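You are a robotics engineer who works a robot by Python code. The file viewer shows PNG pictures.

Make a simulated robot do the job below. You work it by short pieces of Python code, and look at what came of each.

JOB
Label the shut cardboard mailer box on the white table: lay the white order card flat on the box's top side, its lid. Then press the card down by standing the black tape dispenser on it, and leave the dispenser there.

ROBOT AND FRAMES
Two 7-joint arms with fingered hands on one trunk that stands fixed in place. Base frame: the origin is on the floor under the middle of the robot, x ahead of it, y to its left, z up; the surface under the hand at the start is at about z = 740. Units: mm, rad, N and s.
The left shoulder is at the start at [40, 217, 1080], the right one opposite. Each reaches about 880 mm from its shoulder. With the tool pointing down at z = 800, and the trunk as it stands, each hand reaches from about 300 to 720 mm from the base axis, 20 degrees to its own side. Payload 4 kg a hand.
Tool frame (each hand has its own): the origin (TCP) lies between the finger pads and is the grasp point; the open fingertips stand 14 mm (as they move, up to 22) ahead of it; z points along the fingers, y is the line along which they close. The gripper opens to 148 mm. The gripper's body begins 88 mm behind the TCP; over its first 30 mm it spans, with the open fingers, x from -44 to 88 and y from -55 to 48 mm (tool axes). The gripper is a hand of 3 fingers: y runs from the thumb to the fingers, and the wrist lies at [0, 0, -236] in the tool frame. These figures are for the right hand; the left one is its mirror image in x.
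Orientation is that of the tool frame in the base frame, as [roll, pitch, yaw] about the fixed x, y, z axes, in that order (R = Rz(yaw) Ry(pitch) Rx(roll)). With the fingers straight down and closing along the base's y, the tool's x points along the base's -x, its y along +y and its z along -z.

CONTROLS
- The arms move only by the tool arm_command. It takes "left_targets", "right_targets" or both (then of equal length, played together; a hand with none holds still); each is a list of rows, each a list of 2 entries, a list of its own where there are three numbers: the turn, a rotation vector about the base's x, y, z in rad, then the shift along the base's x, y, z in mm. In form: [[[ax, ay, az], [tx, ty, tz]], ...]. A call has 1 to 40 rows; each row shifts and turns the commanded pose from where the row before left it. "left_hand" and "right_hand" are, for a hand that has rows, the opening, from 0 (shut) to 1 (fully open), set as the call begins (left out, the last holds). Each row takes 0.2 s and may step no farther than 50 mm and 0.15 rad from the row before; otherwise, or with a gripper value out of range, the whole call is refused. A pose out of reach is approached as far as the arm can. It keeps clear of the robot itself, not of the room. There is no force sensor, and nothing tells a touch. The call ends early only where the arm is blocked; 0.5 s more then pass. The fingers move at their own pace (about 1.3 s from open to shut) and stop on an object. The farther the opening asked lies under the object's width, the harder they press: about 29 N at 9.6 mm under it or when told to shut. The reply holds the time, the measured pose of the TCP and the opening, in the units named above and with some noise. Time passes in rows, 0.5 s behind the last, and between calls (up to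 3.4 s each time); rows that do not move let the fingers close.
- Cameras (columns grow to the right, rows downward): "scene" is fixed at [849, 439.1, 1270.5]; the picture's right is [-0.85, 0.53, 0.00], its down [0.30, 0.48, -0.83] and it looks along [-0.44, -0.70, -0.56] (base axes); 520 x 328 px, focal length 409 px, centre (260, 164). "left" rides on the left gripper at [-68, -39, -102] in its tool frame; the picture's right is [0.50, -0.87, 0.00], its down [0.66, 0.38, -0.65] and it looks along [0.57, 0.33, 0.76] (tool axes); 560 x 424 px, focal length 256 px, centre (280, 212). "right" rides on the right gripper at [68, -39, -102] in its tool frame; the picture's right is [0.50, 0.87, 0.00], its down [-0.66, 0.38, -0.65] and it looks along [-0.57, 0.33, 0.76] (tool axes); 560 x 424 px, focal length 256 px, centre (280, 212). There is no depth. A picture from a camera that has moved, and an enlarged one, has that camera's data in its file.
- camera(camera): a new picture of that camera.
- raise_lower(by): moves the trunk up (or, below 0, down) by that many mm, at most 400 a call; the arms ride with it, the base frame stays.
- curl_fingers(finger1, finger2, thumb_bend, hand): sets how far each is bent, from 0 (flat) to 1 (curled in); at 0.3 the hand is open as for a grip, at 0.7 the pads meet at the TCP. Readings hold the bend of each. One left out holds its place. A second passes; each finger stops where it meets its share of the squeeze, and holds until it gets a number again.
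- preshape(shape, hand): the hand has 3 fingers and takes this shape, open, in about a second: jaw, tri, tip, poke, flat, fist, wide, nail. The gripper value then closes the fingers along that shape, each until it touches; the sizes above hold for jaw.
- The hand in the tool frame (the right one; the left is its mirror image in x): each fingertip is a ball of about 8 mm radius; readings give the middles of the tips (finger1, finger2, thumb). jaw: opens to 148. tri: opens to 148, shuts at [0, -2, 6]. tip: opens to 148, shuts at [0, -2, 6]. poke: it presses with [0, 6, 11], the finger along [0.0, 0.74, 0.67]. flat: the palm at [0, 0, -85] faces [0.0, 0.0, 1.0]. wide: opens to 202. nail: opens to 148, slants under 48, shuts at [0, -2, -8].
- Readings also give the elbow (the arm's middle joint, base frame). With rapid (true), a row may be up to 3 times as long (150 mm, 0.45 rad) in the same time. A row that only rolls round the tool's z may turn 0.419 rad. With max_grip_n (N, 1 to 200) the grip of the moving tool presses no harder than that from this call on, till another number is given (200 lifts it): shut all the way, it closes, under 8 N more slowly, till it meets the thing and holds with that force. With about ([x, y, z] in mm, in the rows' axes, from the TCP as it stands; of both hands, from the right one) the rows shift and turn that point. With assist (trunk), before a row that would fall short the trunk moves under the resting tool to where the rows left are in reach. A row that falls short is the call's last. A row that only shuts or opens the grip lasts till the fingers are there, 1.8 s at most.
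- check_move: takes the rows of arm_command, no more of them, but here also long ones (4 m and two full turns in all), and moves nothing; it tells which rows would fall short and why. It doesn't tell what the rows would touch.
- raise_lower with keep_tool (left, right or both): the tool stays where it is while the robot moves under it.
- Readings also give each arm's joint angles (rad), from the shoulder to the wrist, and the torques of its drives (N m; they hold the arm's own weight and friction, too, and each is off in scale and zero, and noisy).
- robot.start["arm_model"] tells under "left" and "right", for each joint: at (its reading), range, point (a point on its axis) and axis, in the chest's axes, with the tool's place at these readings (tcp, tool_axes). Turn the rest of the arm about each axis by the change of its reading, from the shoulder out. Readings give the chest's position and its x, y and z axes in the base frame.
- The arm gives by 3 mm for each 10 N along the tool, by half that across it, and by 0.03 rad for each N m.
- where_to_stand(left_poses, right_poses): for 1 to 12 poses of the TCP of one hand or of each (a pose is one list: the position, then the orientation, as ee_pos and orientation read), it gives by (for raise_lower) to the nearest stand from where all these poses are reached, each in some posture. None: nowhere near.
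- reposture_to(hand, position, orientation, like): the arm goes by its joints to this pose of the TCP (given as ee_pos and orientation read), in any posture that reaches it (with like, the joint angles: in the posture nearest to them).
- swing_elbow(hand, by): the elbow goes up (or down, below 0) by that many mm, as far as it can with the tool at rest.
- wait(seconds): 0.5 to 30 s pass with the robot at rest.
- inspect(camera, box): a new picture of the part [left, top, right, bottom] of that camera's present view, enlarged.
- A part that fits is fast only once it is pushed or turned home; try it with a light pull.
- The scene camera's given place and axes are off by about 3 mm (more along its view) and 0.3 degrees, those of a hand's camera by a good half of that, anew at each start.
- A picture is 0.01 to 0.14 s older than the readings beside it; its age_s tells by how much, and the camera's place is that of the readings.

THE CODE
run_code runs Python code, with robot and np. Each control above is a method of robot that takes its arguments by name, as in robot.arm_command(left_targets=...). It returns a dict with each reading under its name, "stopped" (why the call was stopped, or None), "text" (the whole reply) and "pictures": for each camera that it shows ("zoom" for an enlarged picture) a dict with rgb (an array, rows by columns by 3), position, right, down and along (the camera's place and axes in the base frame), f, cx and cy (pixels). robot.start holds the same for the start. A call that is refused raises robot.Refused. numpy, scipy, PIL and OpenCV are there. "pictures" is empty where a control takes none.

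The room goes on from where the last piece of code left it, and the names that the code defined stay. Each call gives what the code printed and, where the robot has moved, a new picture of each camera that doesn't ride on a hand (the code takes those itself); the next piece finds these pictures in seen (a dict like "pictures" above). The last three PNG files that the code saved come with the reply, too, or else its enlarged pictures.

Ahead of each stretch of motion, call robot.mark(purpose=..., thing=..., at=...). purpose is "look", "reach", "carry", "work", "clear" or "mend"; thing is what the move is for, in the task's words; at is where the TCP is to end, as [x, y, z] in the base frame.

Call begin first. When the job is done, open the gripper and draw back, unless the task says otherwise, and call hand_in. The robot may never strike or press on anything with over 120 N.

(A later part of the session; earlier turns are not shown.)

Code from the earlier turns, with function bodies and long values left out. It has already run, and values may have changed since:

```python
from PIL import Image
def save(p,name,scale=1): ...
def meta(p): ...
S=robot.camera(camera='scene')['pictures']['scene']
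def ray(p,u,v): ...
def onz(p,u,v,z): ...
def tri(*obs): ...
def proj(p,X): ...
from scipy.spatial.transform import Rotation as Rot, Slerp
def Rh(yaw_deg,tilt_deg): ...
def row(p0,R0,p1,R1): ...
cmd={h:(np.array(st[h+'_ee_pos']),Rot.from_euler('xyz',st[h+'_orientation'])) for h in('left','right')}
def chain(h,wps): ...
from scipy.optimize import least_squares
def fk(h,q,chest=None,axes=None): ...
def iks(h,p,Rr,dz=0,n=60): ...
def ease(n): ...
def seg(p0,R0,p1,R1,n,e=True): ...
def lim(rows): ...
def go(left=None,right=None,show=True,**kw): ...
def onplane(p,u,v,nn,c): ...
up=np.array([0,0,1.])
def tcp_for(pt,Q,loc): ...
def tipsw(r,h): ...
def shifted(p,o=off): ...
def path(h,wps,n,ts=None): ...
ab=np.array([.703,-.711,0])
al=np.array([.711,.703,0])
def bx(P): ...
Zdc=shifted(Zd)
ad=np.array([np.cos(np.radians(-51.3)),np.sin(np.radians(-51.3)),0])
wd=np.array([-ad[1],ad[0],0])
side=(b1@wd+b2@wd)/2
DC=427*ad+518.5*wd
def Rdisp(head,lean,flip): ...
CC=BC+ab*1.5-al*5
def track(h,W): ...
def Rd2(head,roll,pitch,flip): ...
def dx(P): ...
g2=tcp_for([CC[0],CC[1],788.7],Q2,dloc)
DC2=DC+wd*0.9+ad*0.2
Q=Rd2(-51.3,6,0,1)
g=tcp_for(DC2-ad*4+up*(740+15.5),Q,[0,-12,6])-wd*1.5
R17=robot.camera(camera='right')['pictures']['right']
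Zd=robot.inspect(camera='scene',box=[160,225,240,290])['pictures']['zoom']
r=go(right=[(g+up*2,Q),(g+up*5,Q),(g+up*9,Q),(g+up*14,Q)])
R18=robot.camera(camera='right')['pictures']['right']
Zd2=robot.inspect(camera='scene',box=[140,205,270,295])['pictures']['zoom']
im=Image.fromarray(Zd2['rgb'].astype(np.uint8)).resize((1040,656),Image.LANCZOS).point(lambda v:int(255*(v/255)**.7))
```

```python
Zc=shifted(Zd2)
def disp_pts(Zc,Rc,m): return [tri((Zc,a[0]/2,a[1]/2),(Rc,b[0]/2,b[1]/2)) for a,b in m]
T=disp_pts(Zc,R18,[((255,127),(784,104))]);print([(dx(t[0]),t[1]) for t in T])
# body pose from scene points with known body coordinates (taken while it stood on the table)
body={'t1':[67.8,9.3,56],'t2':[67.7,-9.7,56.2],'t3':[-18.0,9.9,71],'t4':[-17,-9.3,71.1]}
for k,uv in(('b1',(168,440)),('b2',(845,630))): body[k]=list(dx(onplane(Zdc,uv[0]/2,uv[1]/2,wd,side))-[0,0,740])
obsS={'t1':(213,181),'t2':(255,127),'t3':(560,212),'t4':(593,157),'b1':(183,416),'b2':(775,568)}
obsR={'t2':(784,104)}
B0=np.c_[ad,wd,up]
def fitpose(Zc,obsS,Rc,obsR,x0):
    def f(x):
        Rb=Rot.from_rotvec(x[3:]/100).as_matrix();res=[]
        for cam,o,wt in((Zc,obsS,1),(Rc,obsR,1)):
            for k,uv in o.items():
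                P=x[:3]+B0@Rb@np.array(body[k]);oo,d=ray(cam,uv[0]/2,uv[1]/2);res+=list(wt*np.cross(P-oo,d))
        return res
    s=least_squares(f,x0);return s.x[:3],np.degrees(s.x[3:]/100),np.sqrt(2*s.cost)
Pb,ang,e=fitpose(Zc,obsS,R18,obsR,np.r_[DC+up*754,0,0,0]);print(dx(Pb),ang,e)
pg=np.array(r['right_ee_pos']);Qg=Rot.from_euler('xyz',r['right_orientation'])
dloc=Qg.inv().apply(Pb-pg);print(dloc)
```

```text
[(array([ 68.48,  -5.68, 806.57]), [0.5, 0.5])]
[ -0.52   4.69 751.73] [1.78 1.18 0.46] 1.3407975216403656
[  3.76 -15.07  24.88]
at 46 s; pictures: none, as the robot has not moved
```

```python
Rbody=Rot.from_matrix(B0@Rot.from_rotvec(np.radians(ang)).as_matrix())
Bt=Rot.from_matrix(np.c_[ab/np.linalg.norm(ab),np.cross(up,ab/np.linalg.norm(ab)),up])
Q2=Bt*Rbody.inv()*Qg
g2=tcp_for([CC[0],CC[1],788.7],Q2,dloc);print(g2)
sl=Slerp([0,1],Rot.concatenate([Q,Q2]))
W=path('right',[(g+up*50-wd*8,Q),(g+up*80-wd*70,sl(.2)),(g2+up*32+al*80,sl(.85)),(g2+up*15,Q2)],18)
print(lim(chain('right',W)),np.array([[*bx(w[0]+w[1].apply(dloc))] for w in W]))
chk=robot.check_move(right_targets=chain('right',W+[(g2,Q2),(g2+up*110,Q2)]))['text'];print(chk)
if chk.startswith('every row'):
    robot.mark(purpose='carry',thing='black tape dispenser',at=[float(x) for x in g2])
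    r=go(right=W);print(r['right_joint torques'])
    R19=robot.camera(camera='right')['pictures']['right'];save(R19,'r.png',2)
    Zd3=robot.inspect(camera='scene',box=[175,95,305,185])['pictures']['zoom'];save(Zd3,'z1.png',2)
    L19=robot.camera(camera='left')['pictures']['left'];save(L19,'l.png',2)
```

```text
[ 460.27 -268.12  812.32]
(np.float64(0.010304318125399189), np.float64(28.984688026883866)) [[-38.11 314.26 762.05]
 [-38.38 311.68 774.67]
 [-38.85 307.22 786.66]
 [-40.51 296.85 797.76]
 [-43.51 277.22 808.6 ]
 [-45.62 253.45 815.94]
 [-44.02 231.01 817.71]
 [-38.37 206.38 818.73]
 [-29.92 179.9  819.54]
 [-20.19 152.62 820.14]
 [-10.8  125.68 820.53]
 [ -3.21 100.12 820.73]
 [  1.45  76.86 820.77]
 [  3.39  55.94 819.35]
 [  3.89  36.9  815.7 ]
 [  3.46  20.17 811.27]
 [  2.55   6.1  807.07]
 [  1.5   -5.   803.7 ]]
every row is in reach
right fingertips at the last pose, as now bent (base frame): [[460.0, -287.0, 920.0], [441.0, -267.0, 920.0], [498.0, -230.0, 922.0]]
right pos [460.9, -267.3, 827.6] err [0.63 0.82 0.28] rot err deg [0.39 0.07 0.08] w 61.4 tips [[13.3, 14.0, 2.5], [-13.5, 13.8, 2.2], [-0.7, -53.2, 4.4]] q [1.066, 0.866, -0.915, 1.993, 2.215, -2.356, -2.063] elbow [270.4, -480.1, 974.4]
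stopped None clock 50.7
[14.4, 4.79, 6.75, 1.66, -0.29, 0.03, 0.15]
at 51 s; pictures: scene, r.png, z1.png, l.png
```

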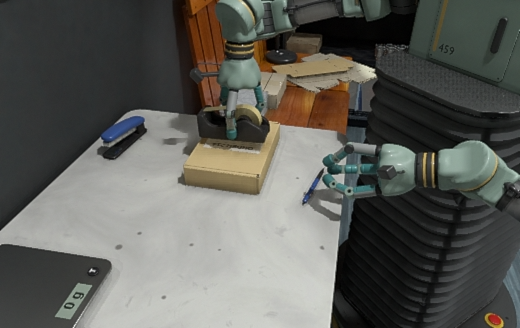

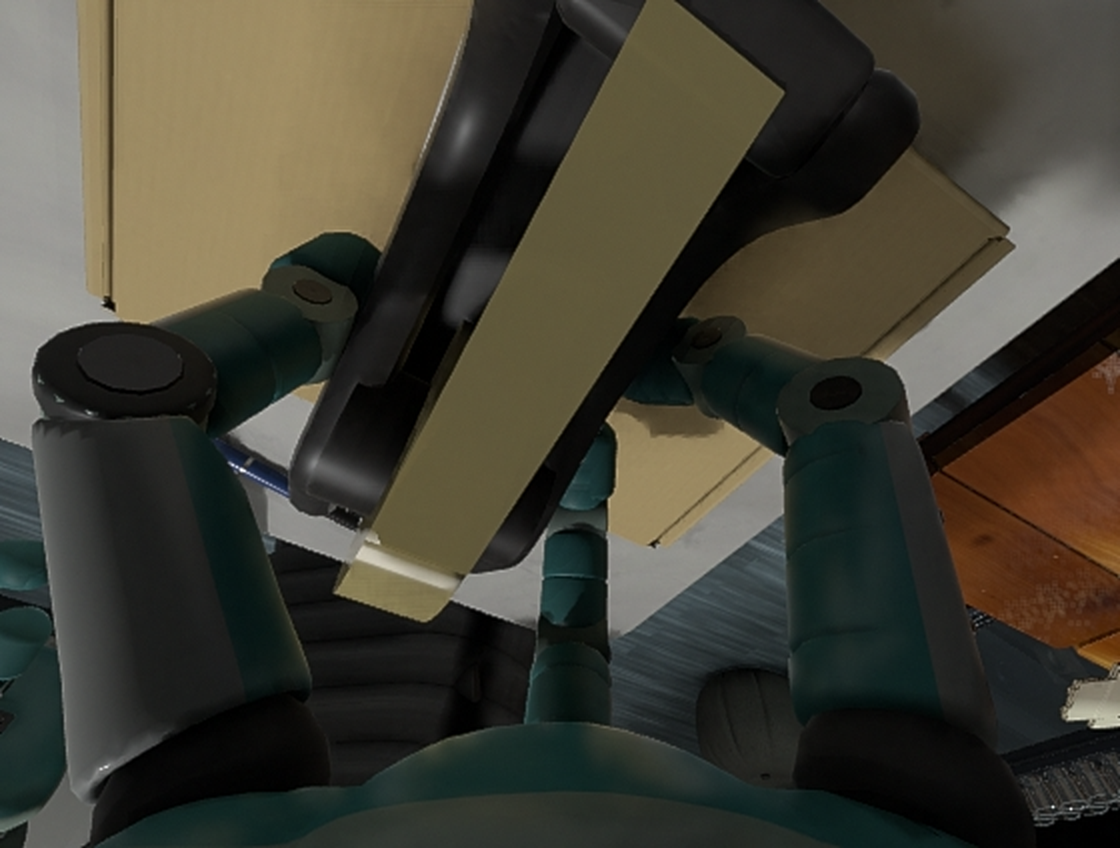

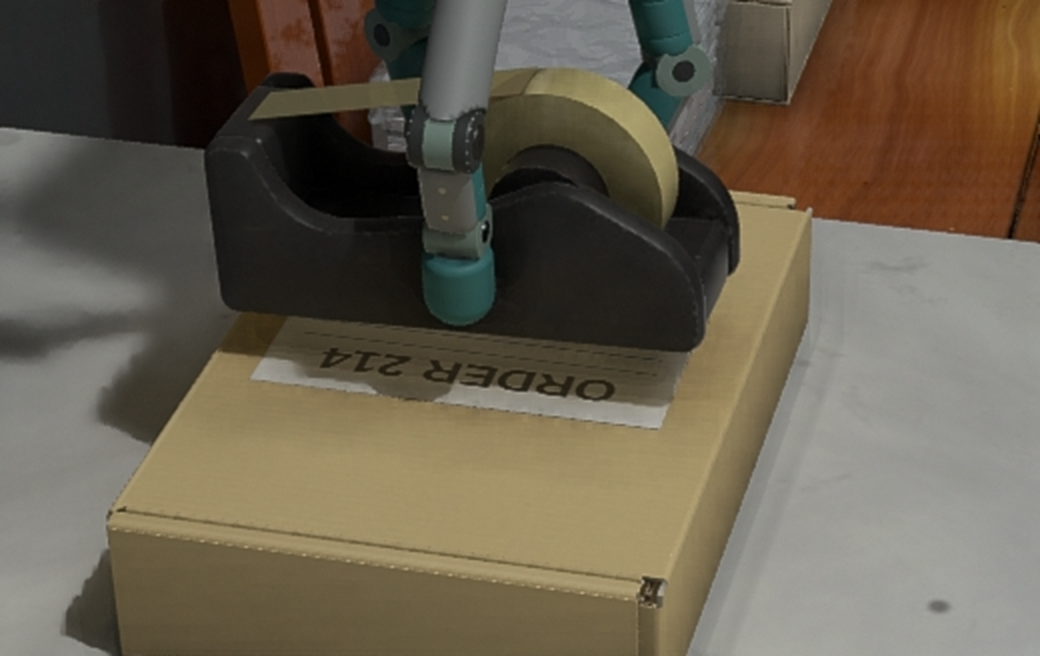

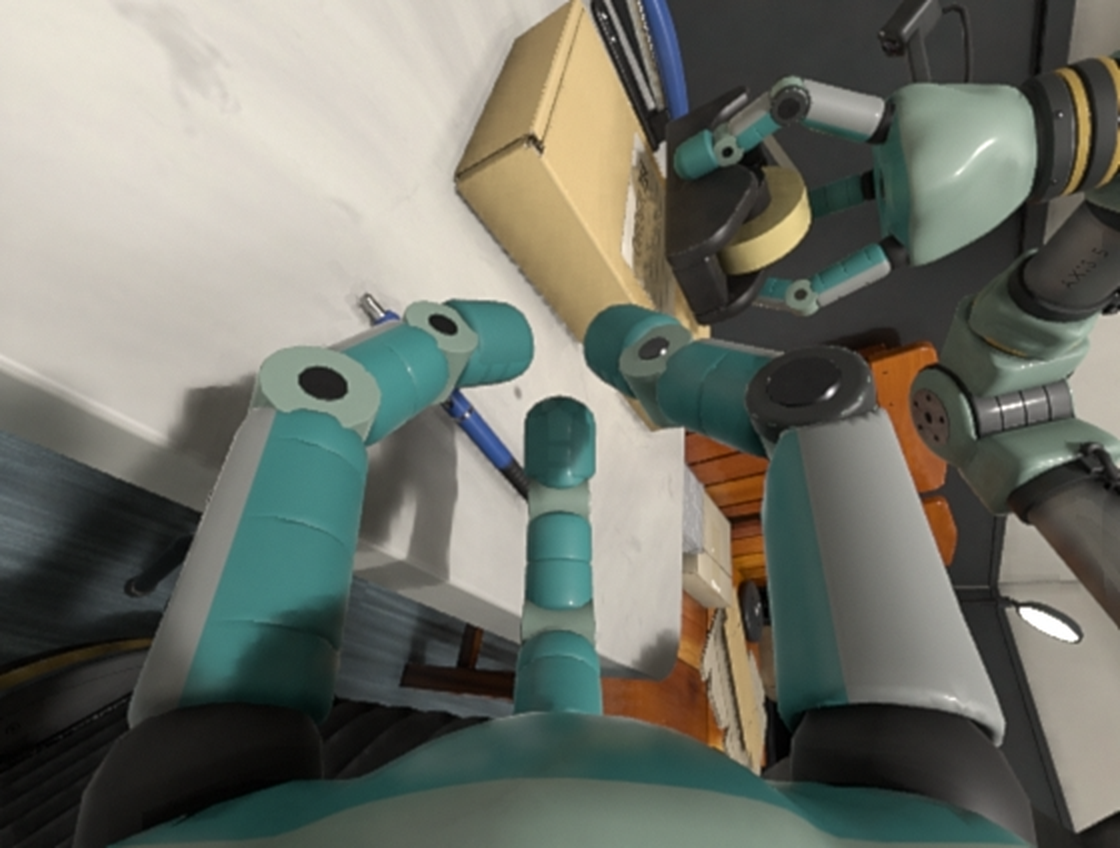

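```python
Zc=shifted(Zd3)
print('card',bx(onz(Zc,250/2,379/2,788.7)),bx(onz(Zc,659/2,429/2,788.7)))
obsS={'t1':(249,119),'t2':(271,92),'t3':(523,94),'t4':(539,68),'b1':(230,310),'b2':(693,351)}
Pb,ang,e=fitpose(Zc,obsS,R19,{'t2':(784,93)},np.r_[CC+up*15,0,0,10]);print(bx(Pb),ang,e)
Rb=Rot.from_matrix(B0@Rot.from_rotvec(np.radians(ang)).as_matrix());print(np.degrees((Bt.inv()*Rb).as_rotvec()))
print('box corners R',bx(onz(R19,1012/2,240/2,788.5)),bx(onz(R19,655/2,545/2,788.5)),bx(onz(R19,108/2,306/2,788.5)))
print('L view', tri((Zc,693/2,351/2),(L19,668/2,258/2)),tri((Zc,659/2,429/2),(L19,622/2,247/2)))
```

```text
card [ 65.25  33.82 788.7 ] [-62.01  32.76 788.7 ]
[ -0.38  -0.94 808.95] [1.26 2.12 5.54] 1.6329181449006316
[ 1.37  2.05 -0.43]
box corners R [  80.77 -110.57  788.5 ] [ -74.79 -107.66  788.5 ] [-76.23 109.24 788.5 ]
L view (array([ 447.57, -184.7 ,  814.17]), [0.2, 0.2]) (array([ 461.15, -181.87,  792.85]), [0.2, 0.2])
at 51 s; pictures: none, as the robot has not moved
```

```python
Q3=Rot.from_rotvec(np.radians(-1.5)*np.cross(up,ab)+np.radians(-0.5)*ab)*Q2
g3=tcp_for([CC[0],CC[1],788.7],Q3,dloc)-al*1
robot.mark(purpose='carry',thing='black tape dispenser',at=[float(x) for x in g3])
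r=go(right=seg(*cmd['right'],g3-up*2,Q3,6));print(r['right_joint torques'])
R20=robot.camera(camera='right')['pictures']['right'];save(R20,'r.png',2)
Zd3=robot.inspect(camera='scene',box=[185,100,285,170])['pictures']['zoom'];save(Zd3,'z1.png',2)
ZL3=robot.inspect(camera='left',box=[290,40,430,180])['pictures']['zoom'];save(ZL3,'l.png',2)
```

```text
right pos [459.8, -267.4, 810.4] err [0.53 0.84 0.05] rot err deg [ 0.42 -0.03  0.08] w 61.4 tips [[13.3, 14.0, 2.5], [-13.5, 13.8, 2.2], [-0.7, -53.2, 4.4]] q [1.012, 0.852, -0.892, 2.012, 2.164, -2.377, -2.049] elbow [267.8, -473.5, 959.6]
stopped None clock 52.4
[13.41, 5.05, 6.68, 2.17, -0.41, -0.16, 0.11]
at 52 s; pictures: scene, r.png, z1.png, l.png
```

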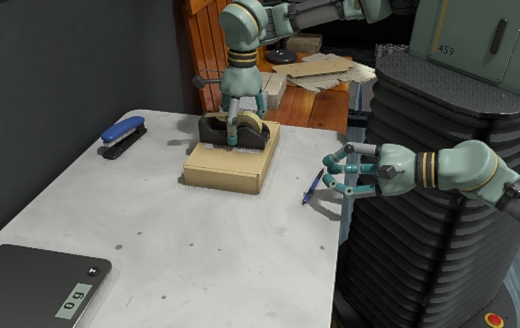

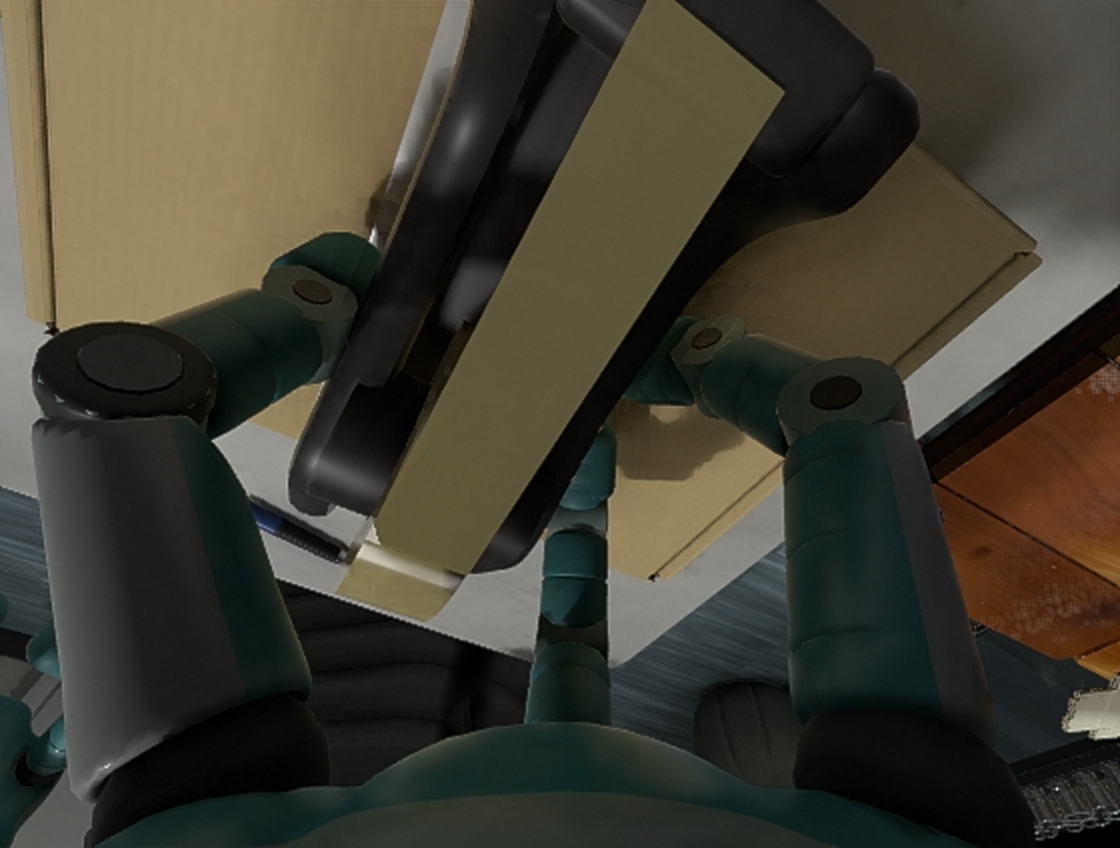

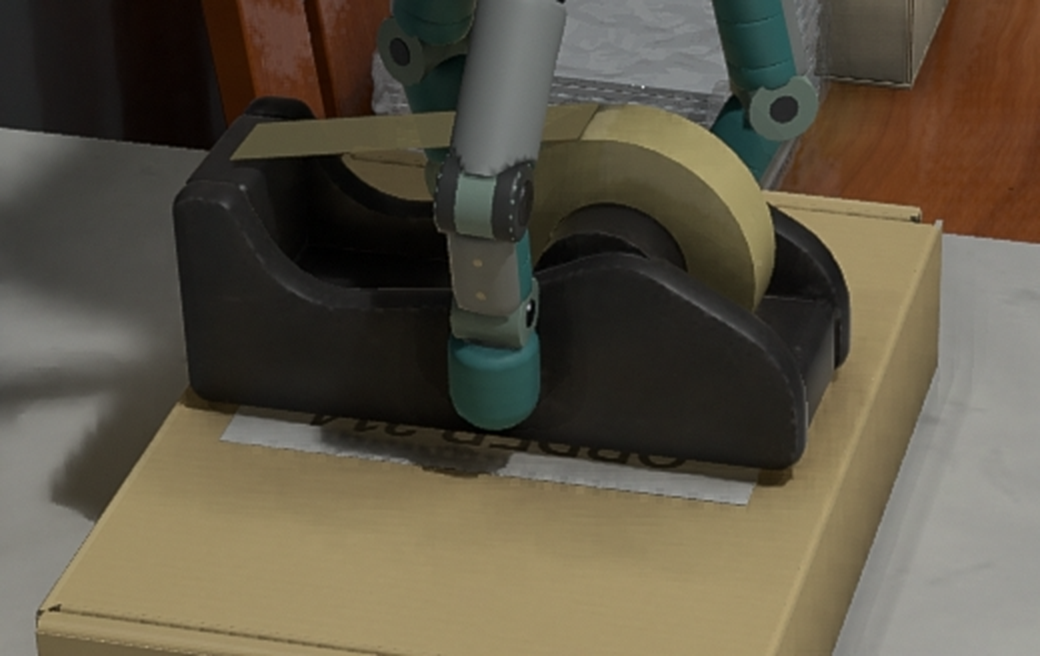

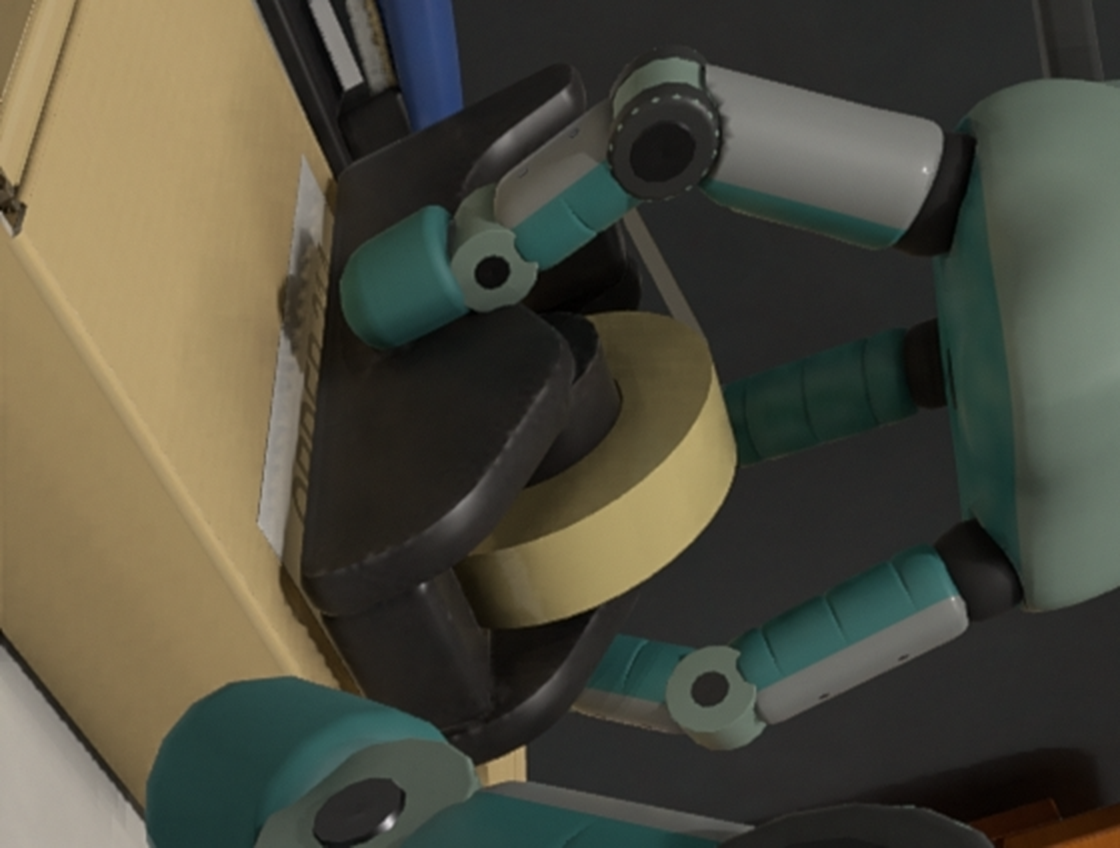

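```python
p0=cmd['right'][0]
robot.mark(purpose='carry',thing='black tape dispenser',at=[float(x) for x in p0-up*5])
r=go(right=[(p0-up*2,Q3),(p0-up*4,Q3),(p0-up*5,Q3)]);print(r['right_joint torques'])
R21=robot.camera(camera='right')['pictures']['right'];save(R21,'r.png',2)
Zd3=robot.inspect(camera='scene',box=[185,100,285,170])['pictures']['zoom'];save(Zd3,'z1.png',2)
ZL3=robot.inspect(camera='left',box=[290,40,430,180])['pictures']['zoom'];save(ZL3,'l.png',2)
```

```text
right pos [459.3, -268.7, 809.2] err [ 0.03 -0.46  3.85] rot err deg [ 0.1 -0.1 -0.1] w 61.3 tips [[13.3, 14.0, 2.5], [-13.1, 13.7, 2.2], [-0.2, -54.1, 5.0]] q [1.007, 0.85, -0.894, 2.012, 2.155, -2.377, -2.049] elbow [269.0, -478.1, 956.8]
stopped None clock 53.3
[10.87, 3.94, 4.06, 1.88, 0.27, 0.49, 0.13]
at 53 s; pictures: scene, r.png, z1.png, l.png
```

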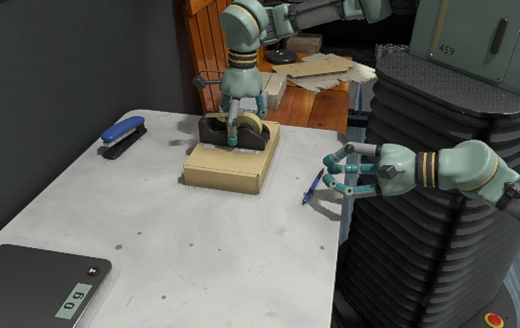

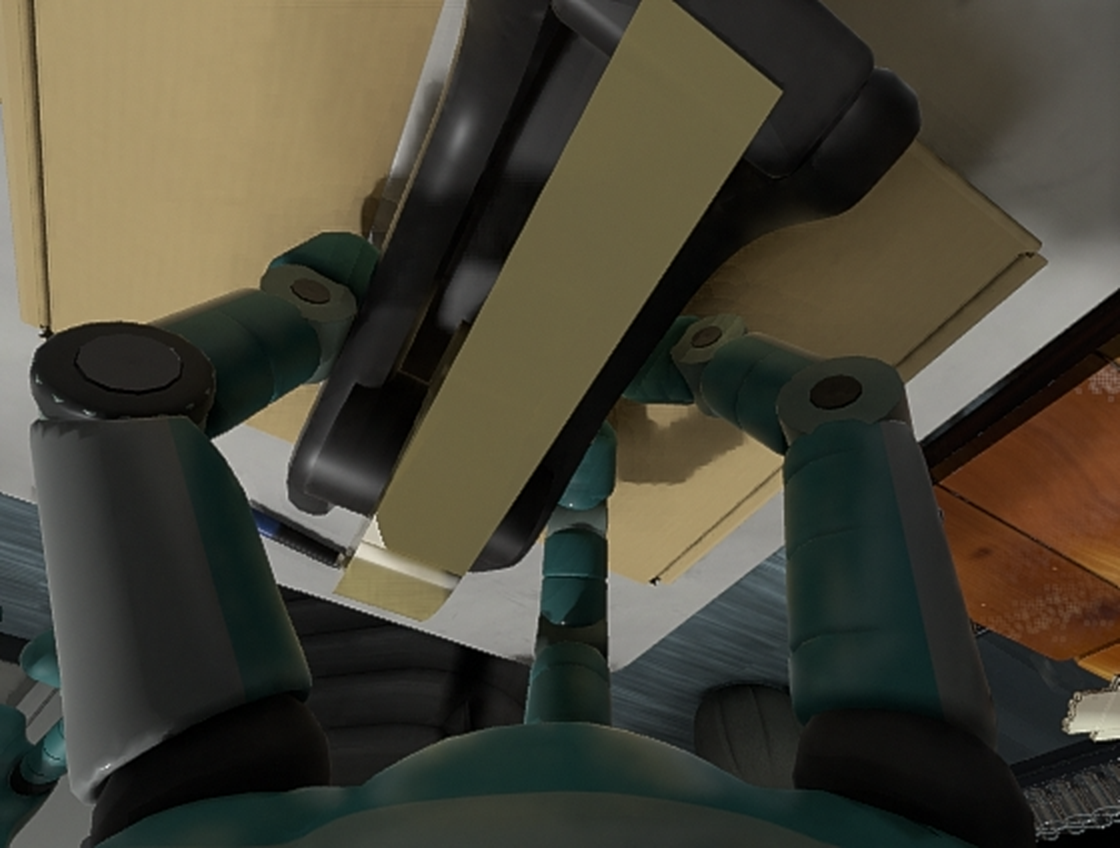

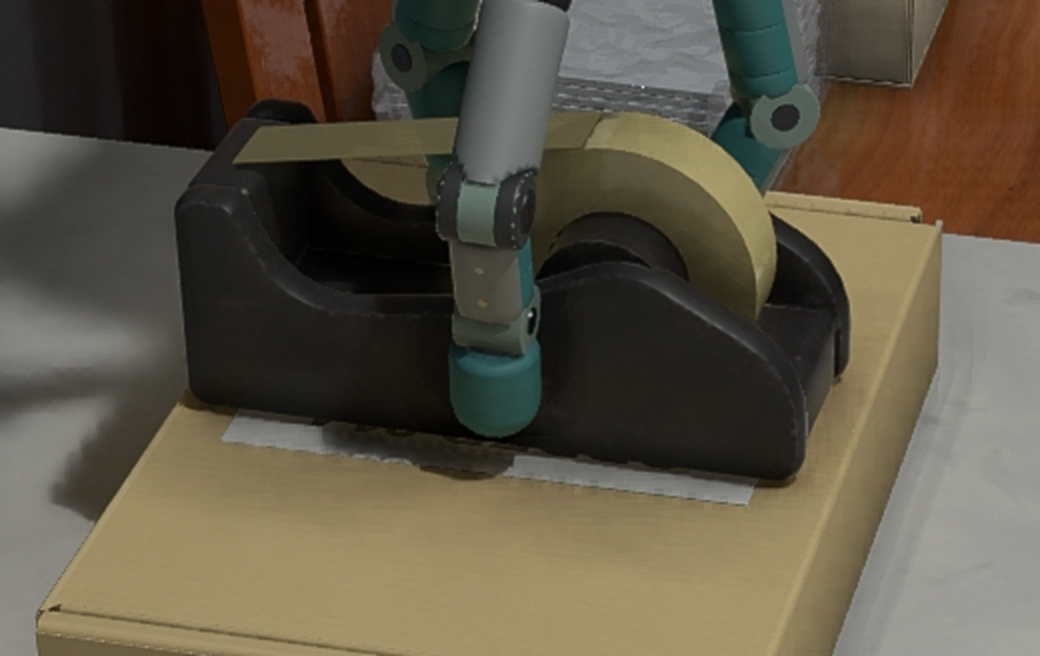

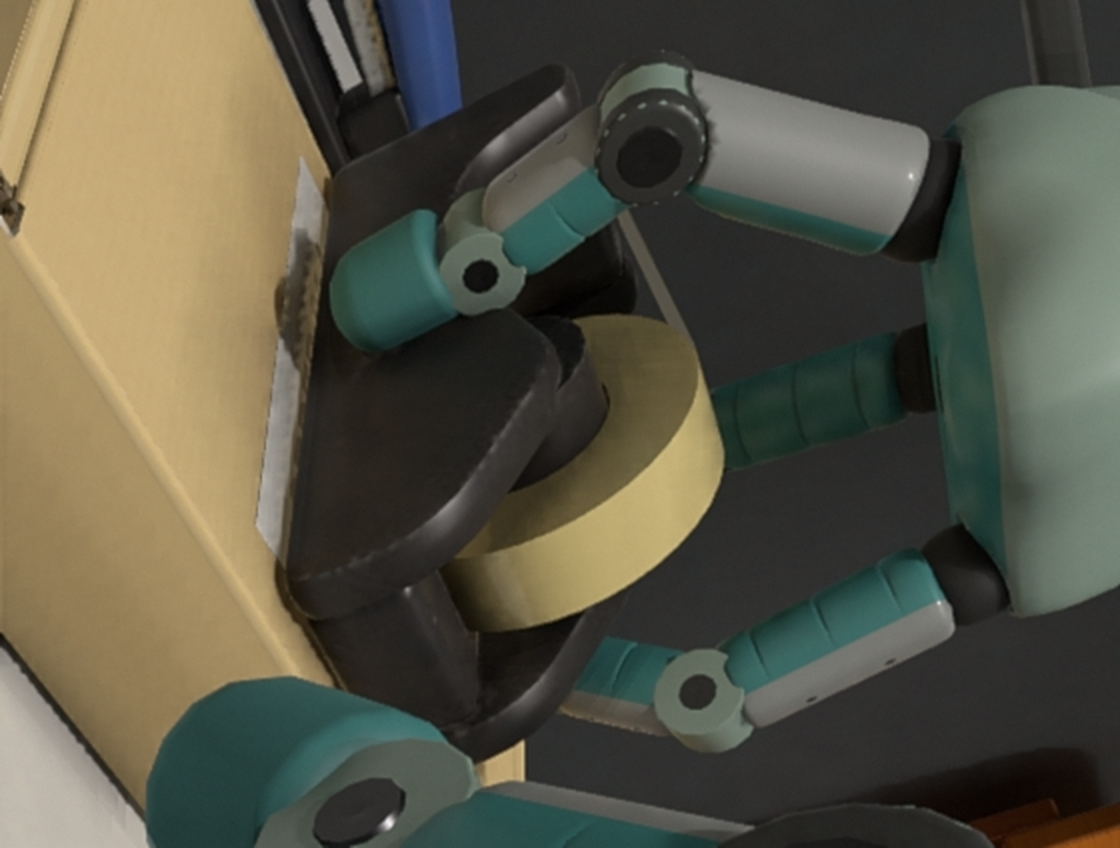

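```python
p0=cmd['right'][0]
robot.mark(purpose='clear',thing='black tape dispenser',at=[float(x) for x in p0+up*130])
r=go(right=[(p0+up*1.5,Q3),(p0+up*3,Q3),(p0+up*3,Q3),(p0+up*3,Q3)],right_hand=0.85)
tp=[bx(t) for t in tipsw(r,'right')];print(tp)
if r['right_grip_width']>110:
    r=go(right=seg(*cmd['right'],p0+up*130,Q3,7))
R22=robot.camera(camera='right')['pictures']['right'];save(R22,'r.png',2)
Zd3=robot.inspect(camera='scene',box=[175,95,305,195])['pictures']['zoom'];save(Zd3,'z1.png',2)
ZL3=robot.inspect(camera='left',box=[220,0,440,220])['pictures']['zoom'];save(ZL3,'l.png',2)
```

```text
right pos [458.5, -267.3, 808.8] err [-0.77  0.94  0.45] rot err deg [ 0.1 -0.1 -0.1] w 127.9 tips [[61.1, 36.1, 6.0], [-60.0, 35.6, 6.1], [0.3, -79.0, 6.0]] q [1.009, 0.85, -0.895, 2.012, 2.155, -2.375, -2.047] elbow [269.3, -474.0, 955.9]
stopped None clock 54.7
[array([ 56.41, -58.67, 803.19]), array([-64.53, -57.08, 797.56]), array([ -3.64,  56.7 , 808.16])]
right pos [458.4, -267.6, 935.7] err [-0.87  0.64  0.35] rot err deg [ 0.18 -0.1  -0.1 ] w 127.3 tips [[61.1, 36.1, 6.0], [-61.3, 35.3, 6.7], [0.2, -71.3, 6.1]] q [1.525, 0.906, -1.178, 1.976, 2.503, -2.361, -1.97] elbow [284.6, -486.7, 1078.7]
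stopped None clock 56.8
at 57 s; pictures: scene, r.png, z1.png, l.png
```

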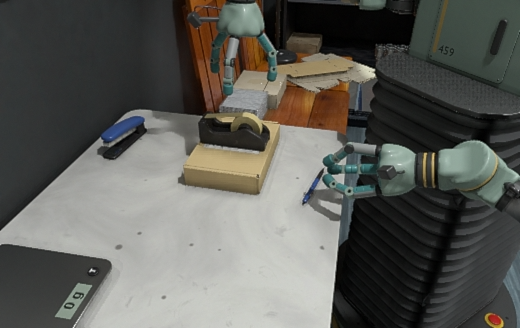

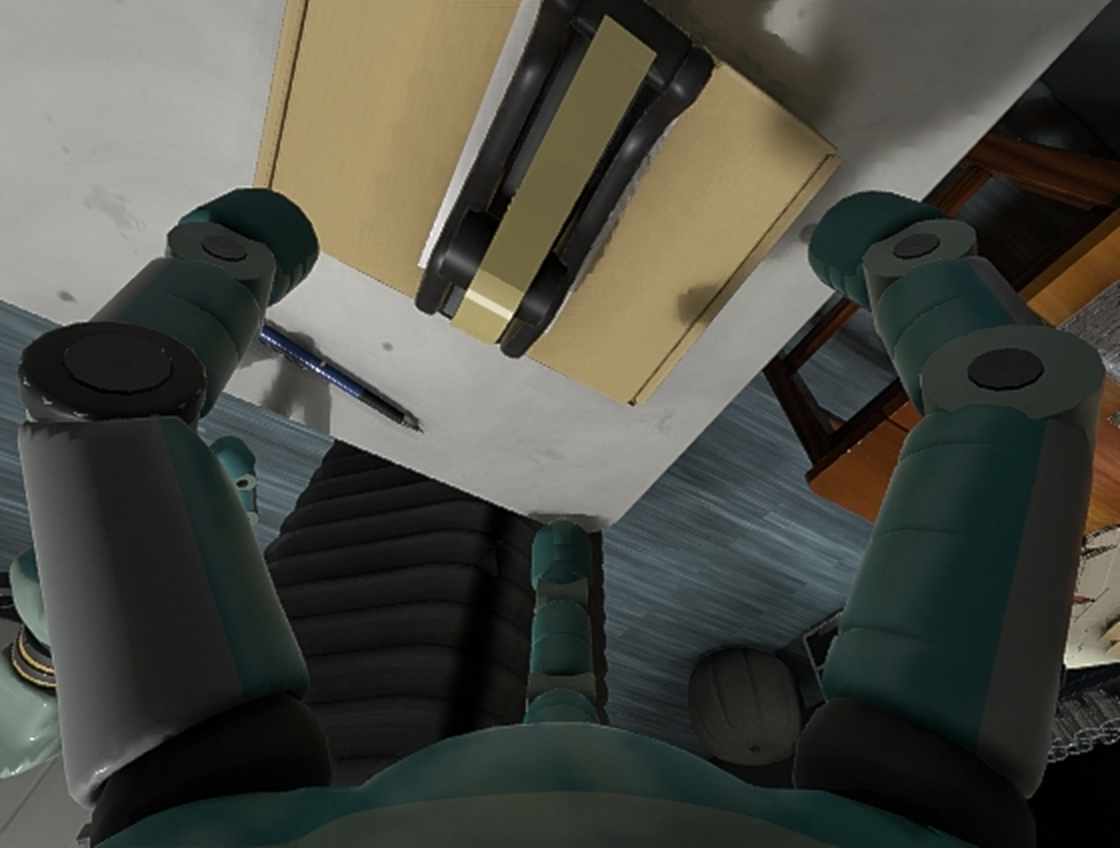

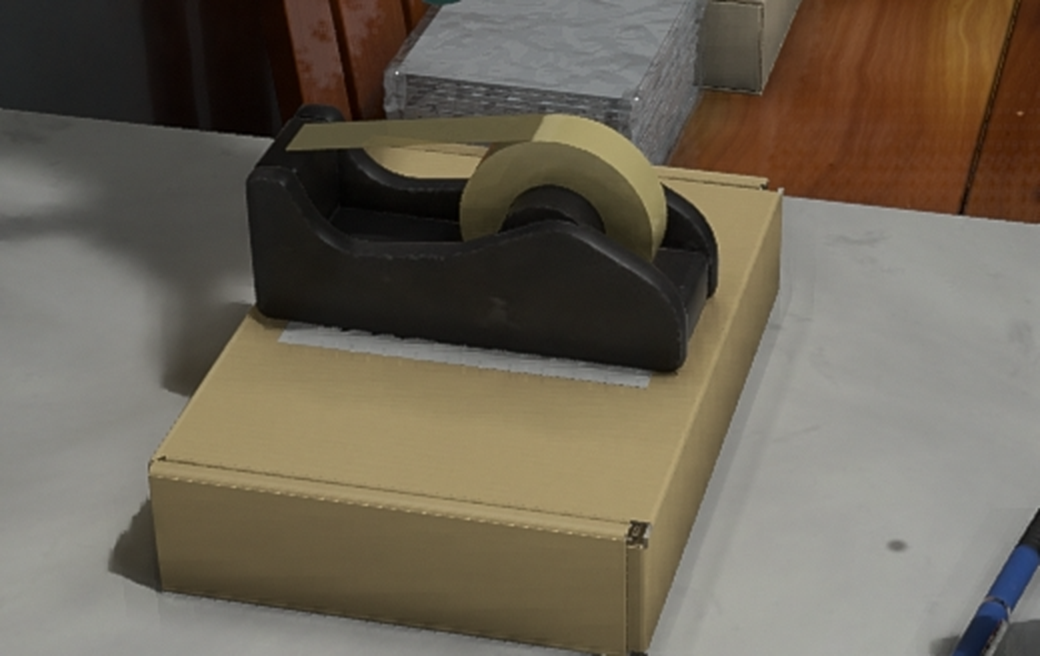

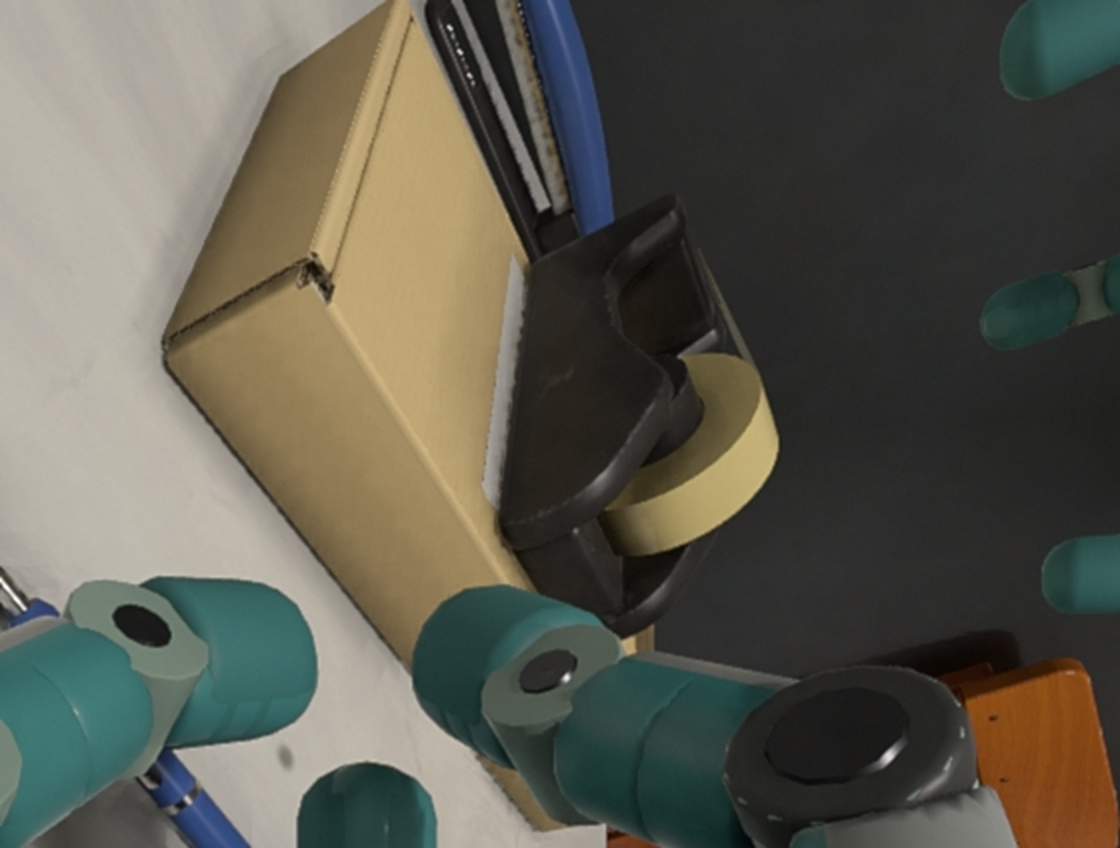

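```python
Zc=shifted(Zd3)
print('card edge',bx(onz(Zc,277/2,341/2,788.7)),bx(onz(Zc,645/2,388/2,788.7)))
print('tape end',bx(onz(Zc,286/2,150/2,844.7)),bx(onz(Zc,305/2,125/2,844.7)),bx(onz(R22,606/2,16/2,844.7)),bx(onz(R22,657/2,53/2,844.7)))
print('box corners',bx(onz(Zc,150/2,464/2,789)),bx(onz(Zc,648/2,525/2,789)))
Sf=robot.camera(camera='scene')['pictures']['scene']
im=Image.new('RGB',(1040,1312));im.paste(Image.fromarray(S['rgb'].astype(np.uint8)).resize((1040,656),Image.LANCZOS),(0,0));im.paste(Image.fromarray(Sf['rgb'].astype(np.uint8)).resize((1040,656),Image.LANCZOS),(0,656));im.save('cmp.png')
```

```text
card edge [ 65.24  33.82 788.7 ] [-62.26  33.94 788.7 ]
tape end [ 68.6    2.78 844.7 ] [ 68.44 -15.92 844.7 ] [ 67.85   6.2  844.7 ] [ 68.08 -12.58 844.7 ]
box corners [ 78.94 112.83 789.  ] [-80.97 109.03 789.  ]
at 57 s; pictures: cmp.png
```

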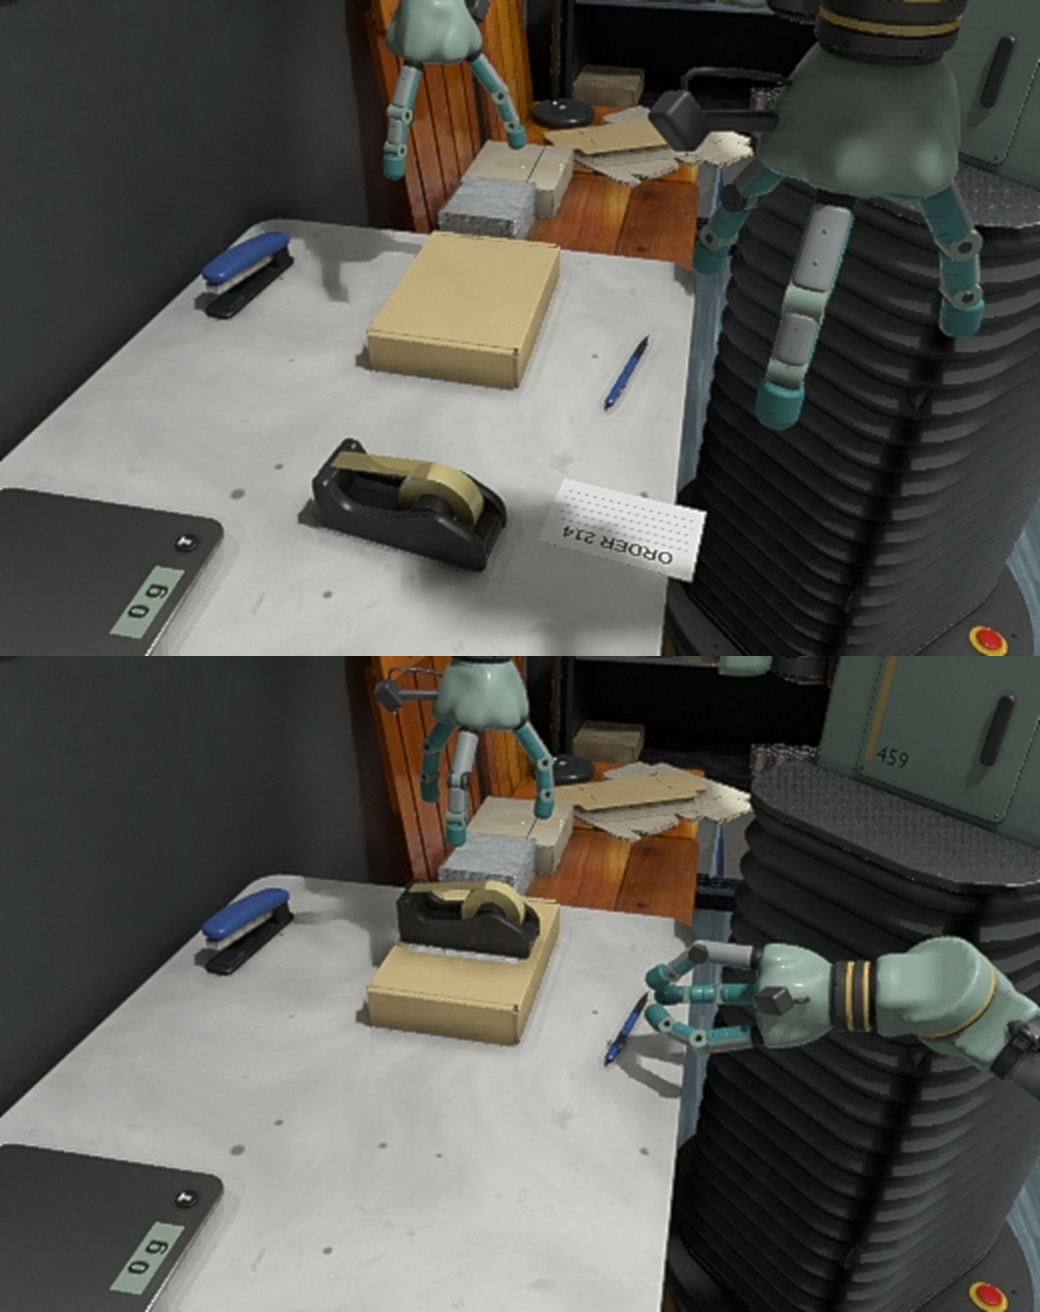

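Request:
hand_in()

```text
Handed in.
```

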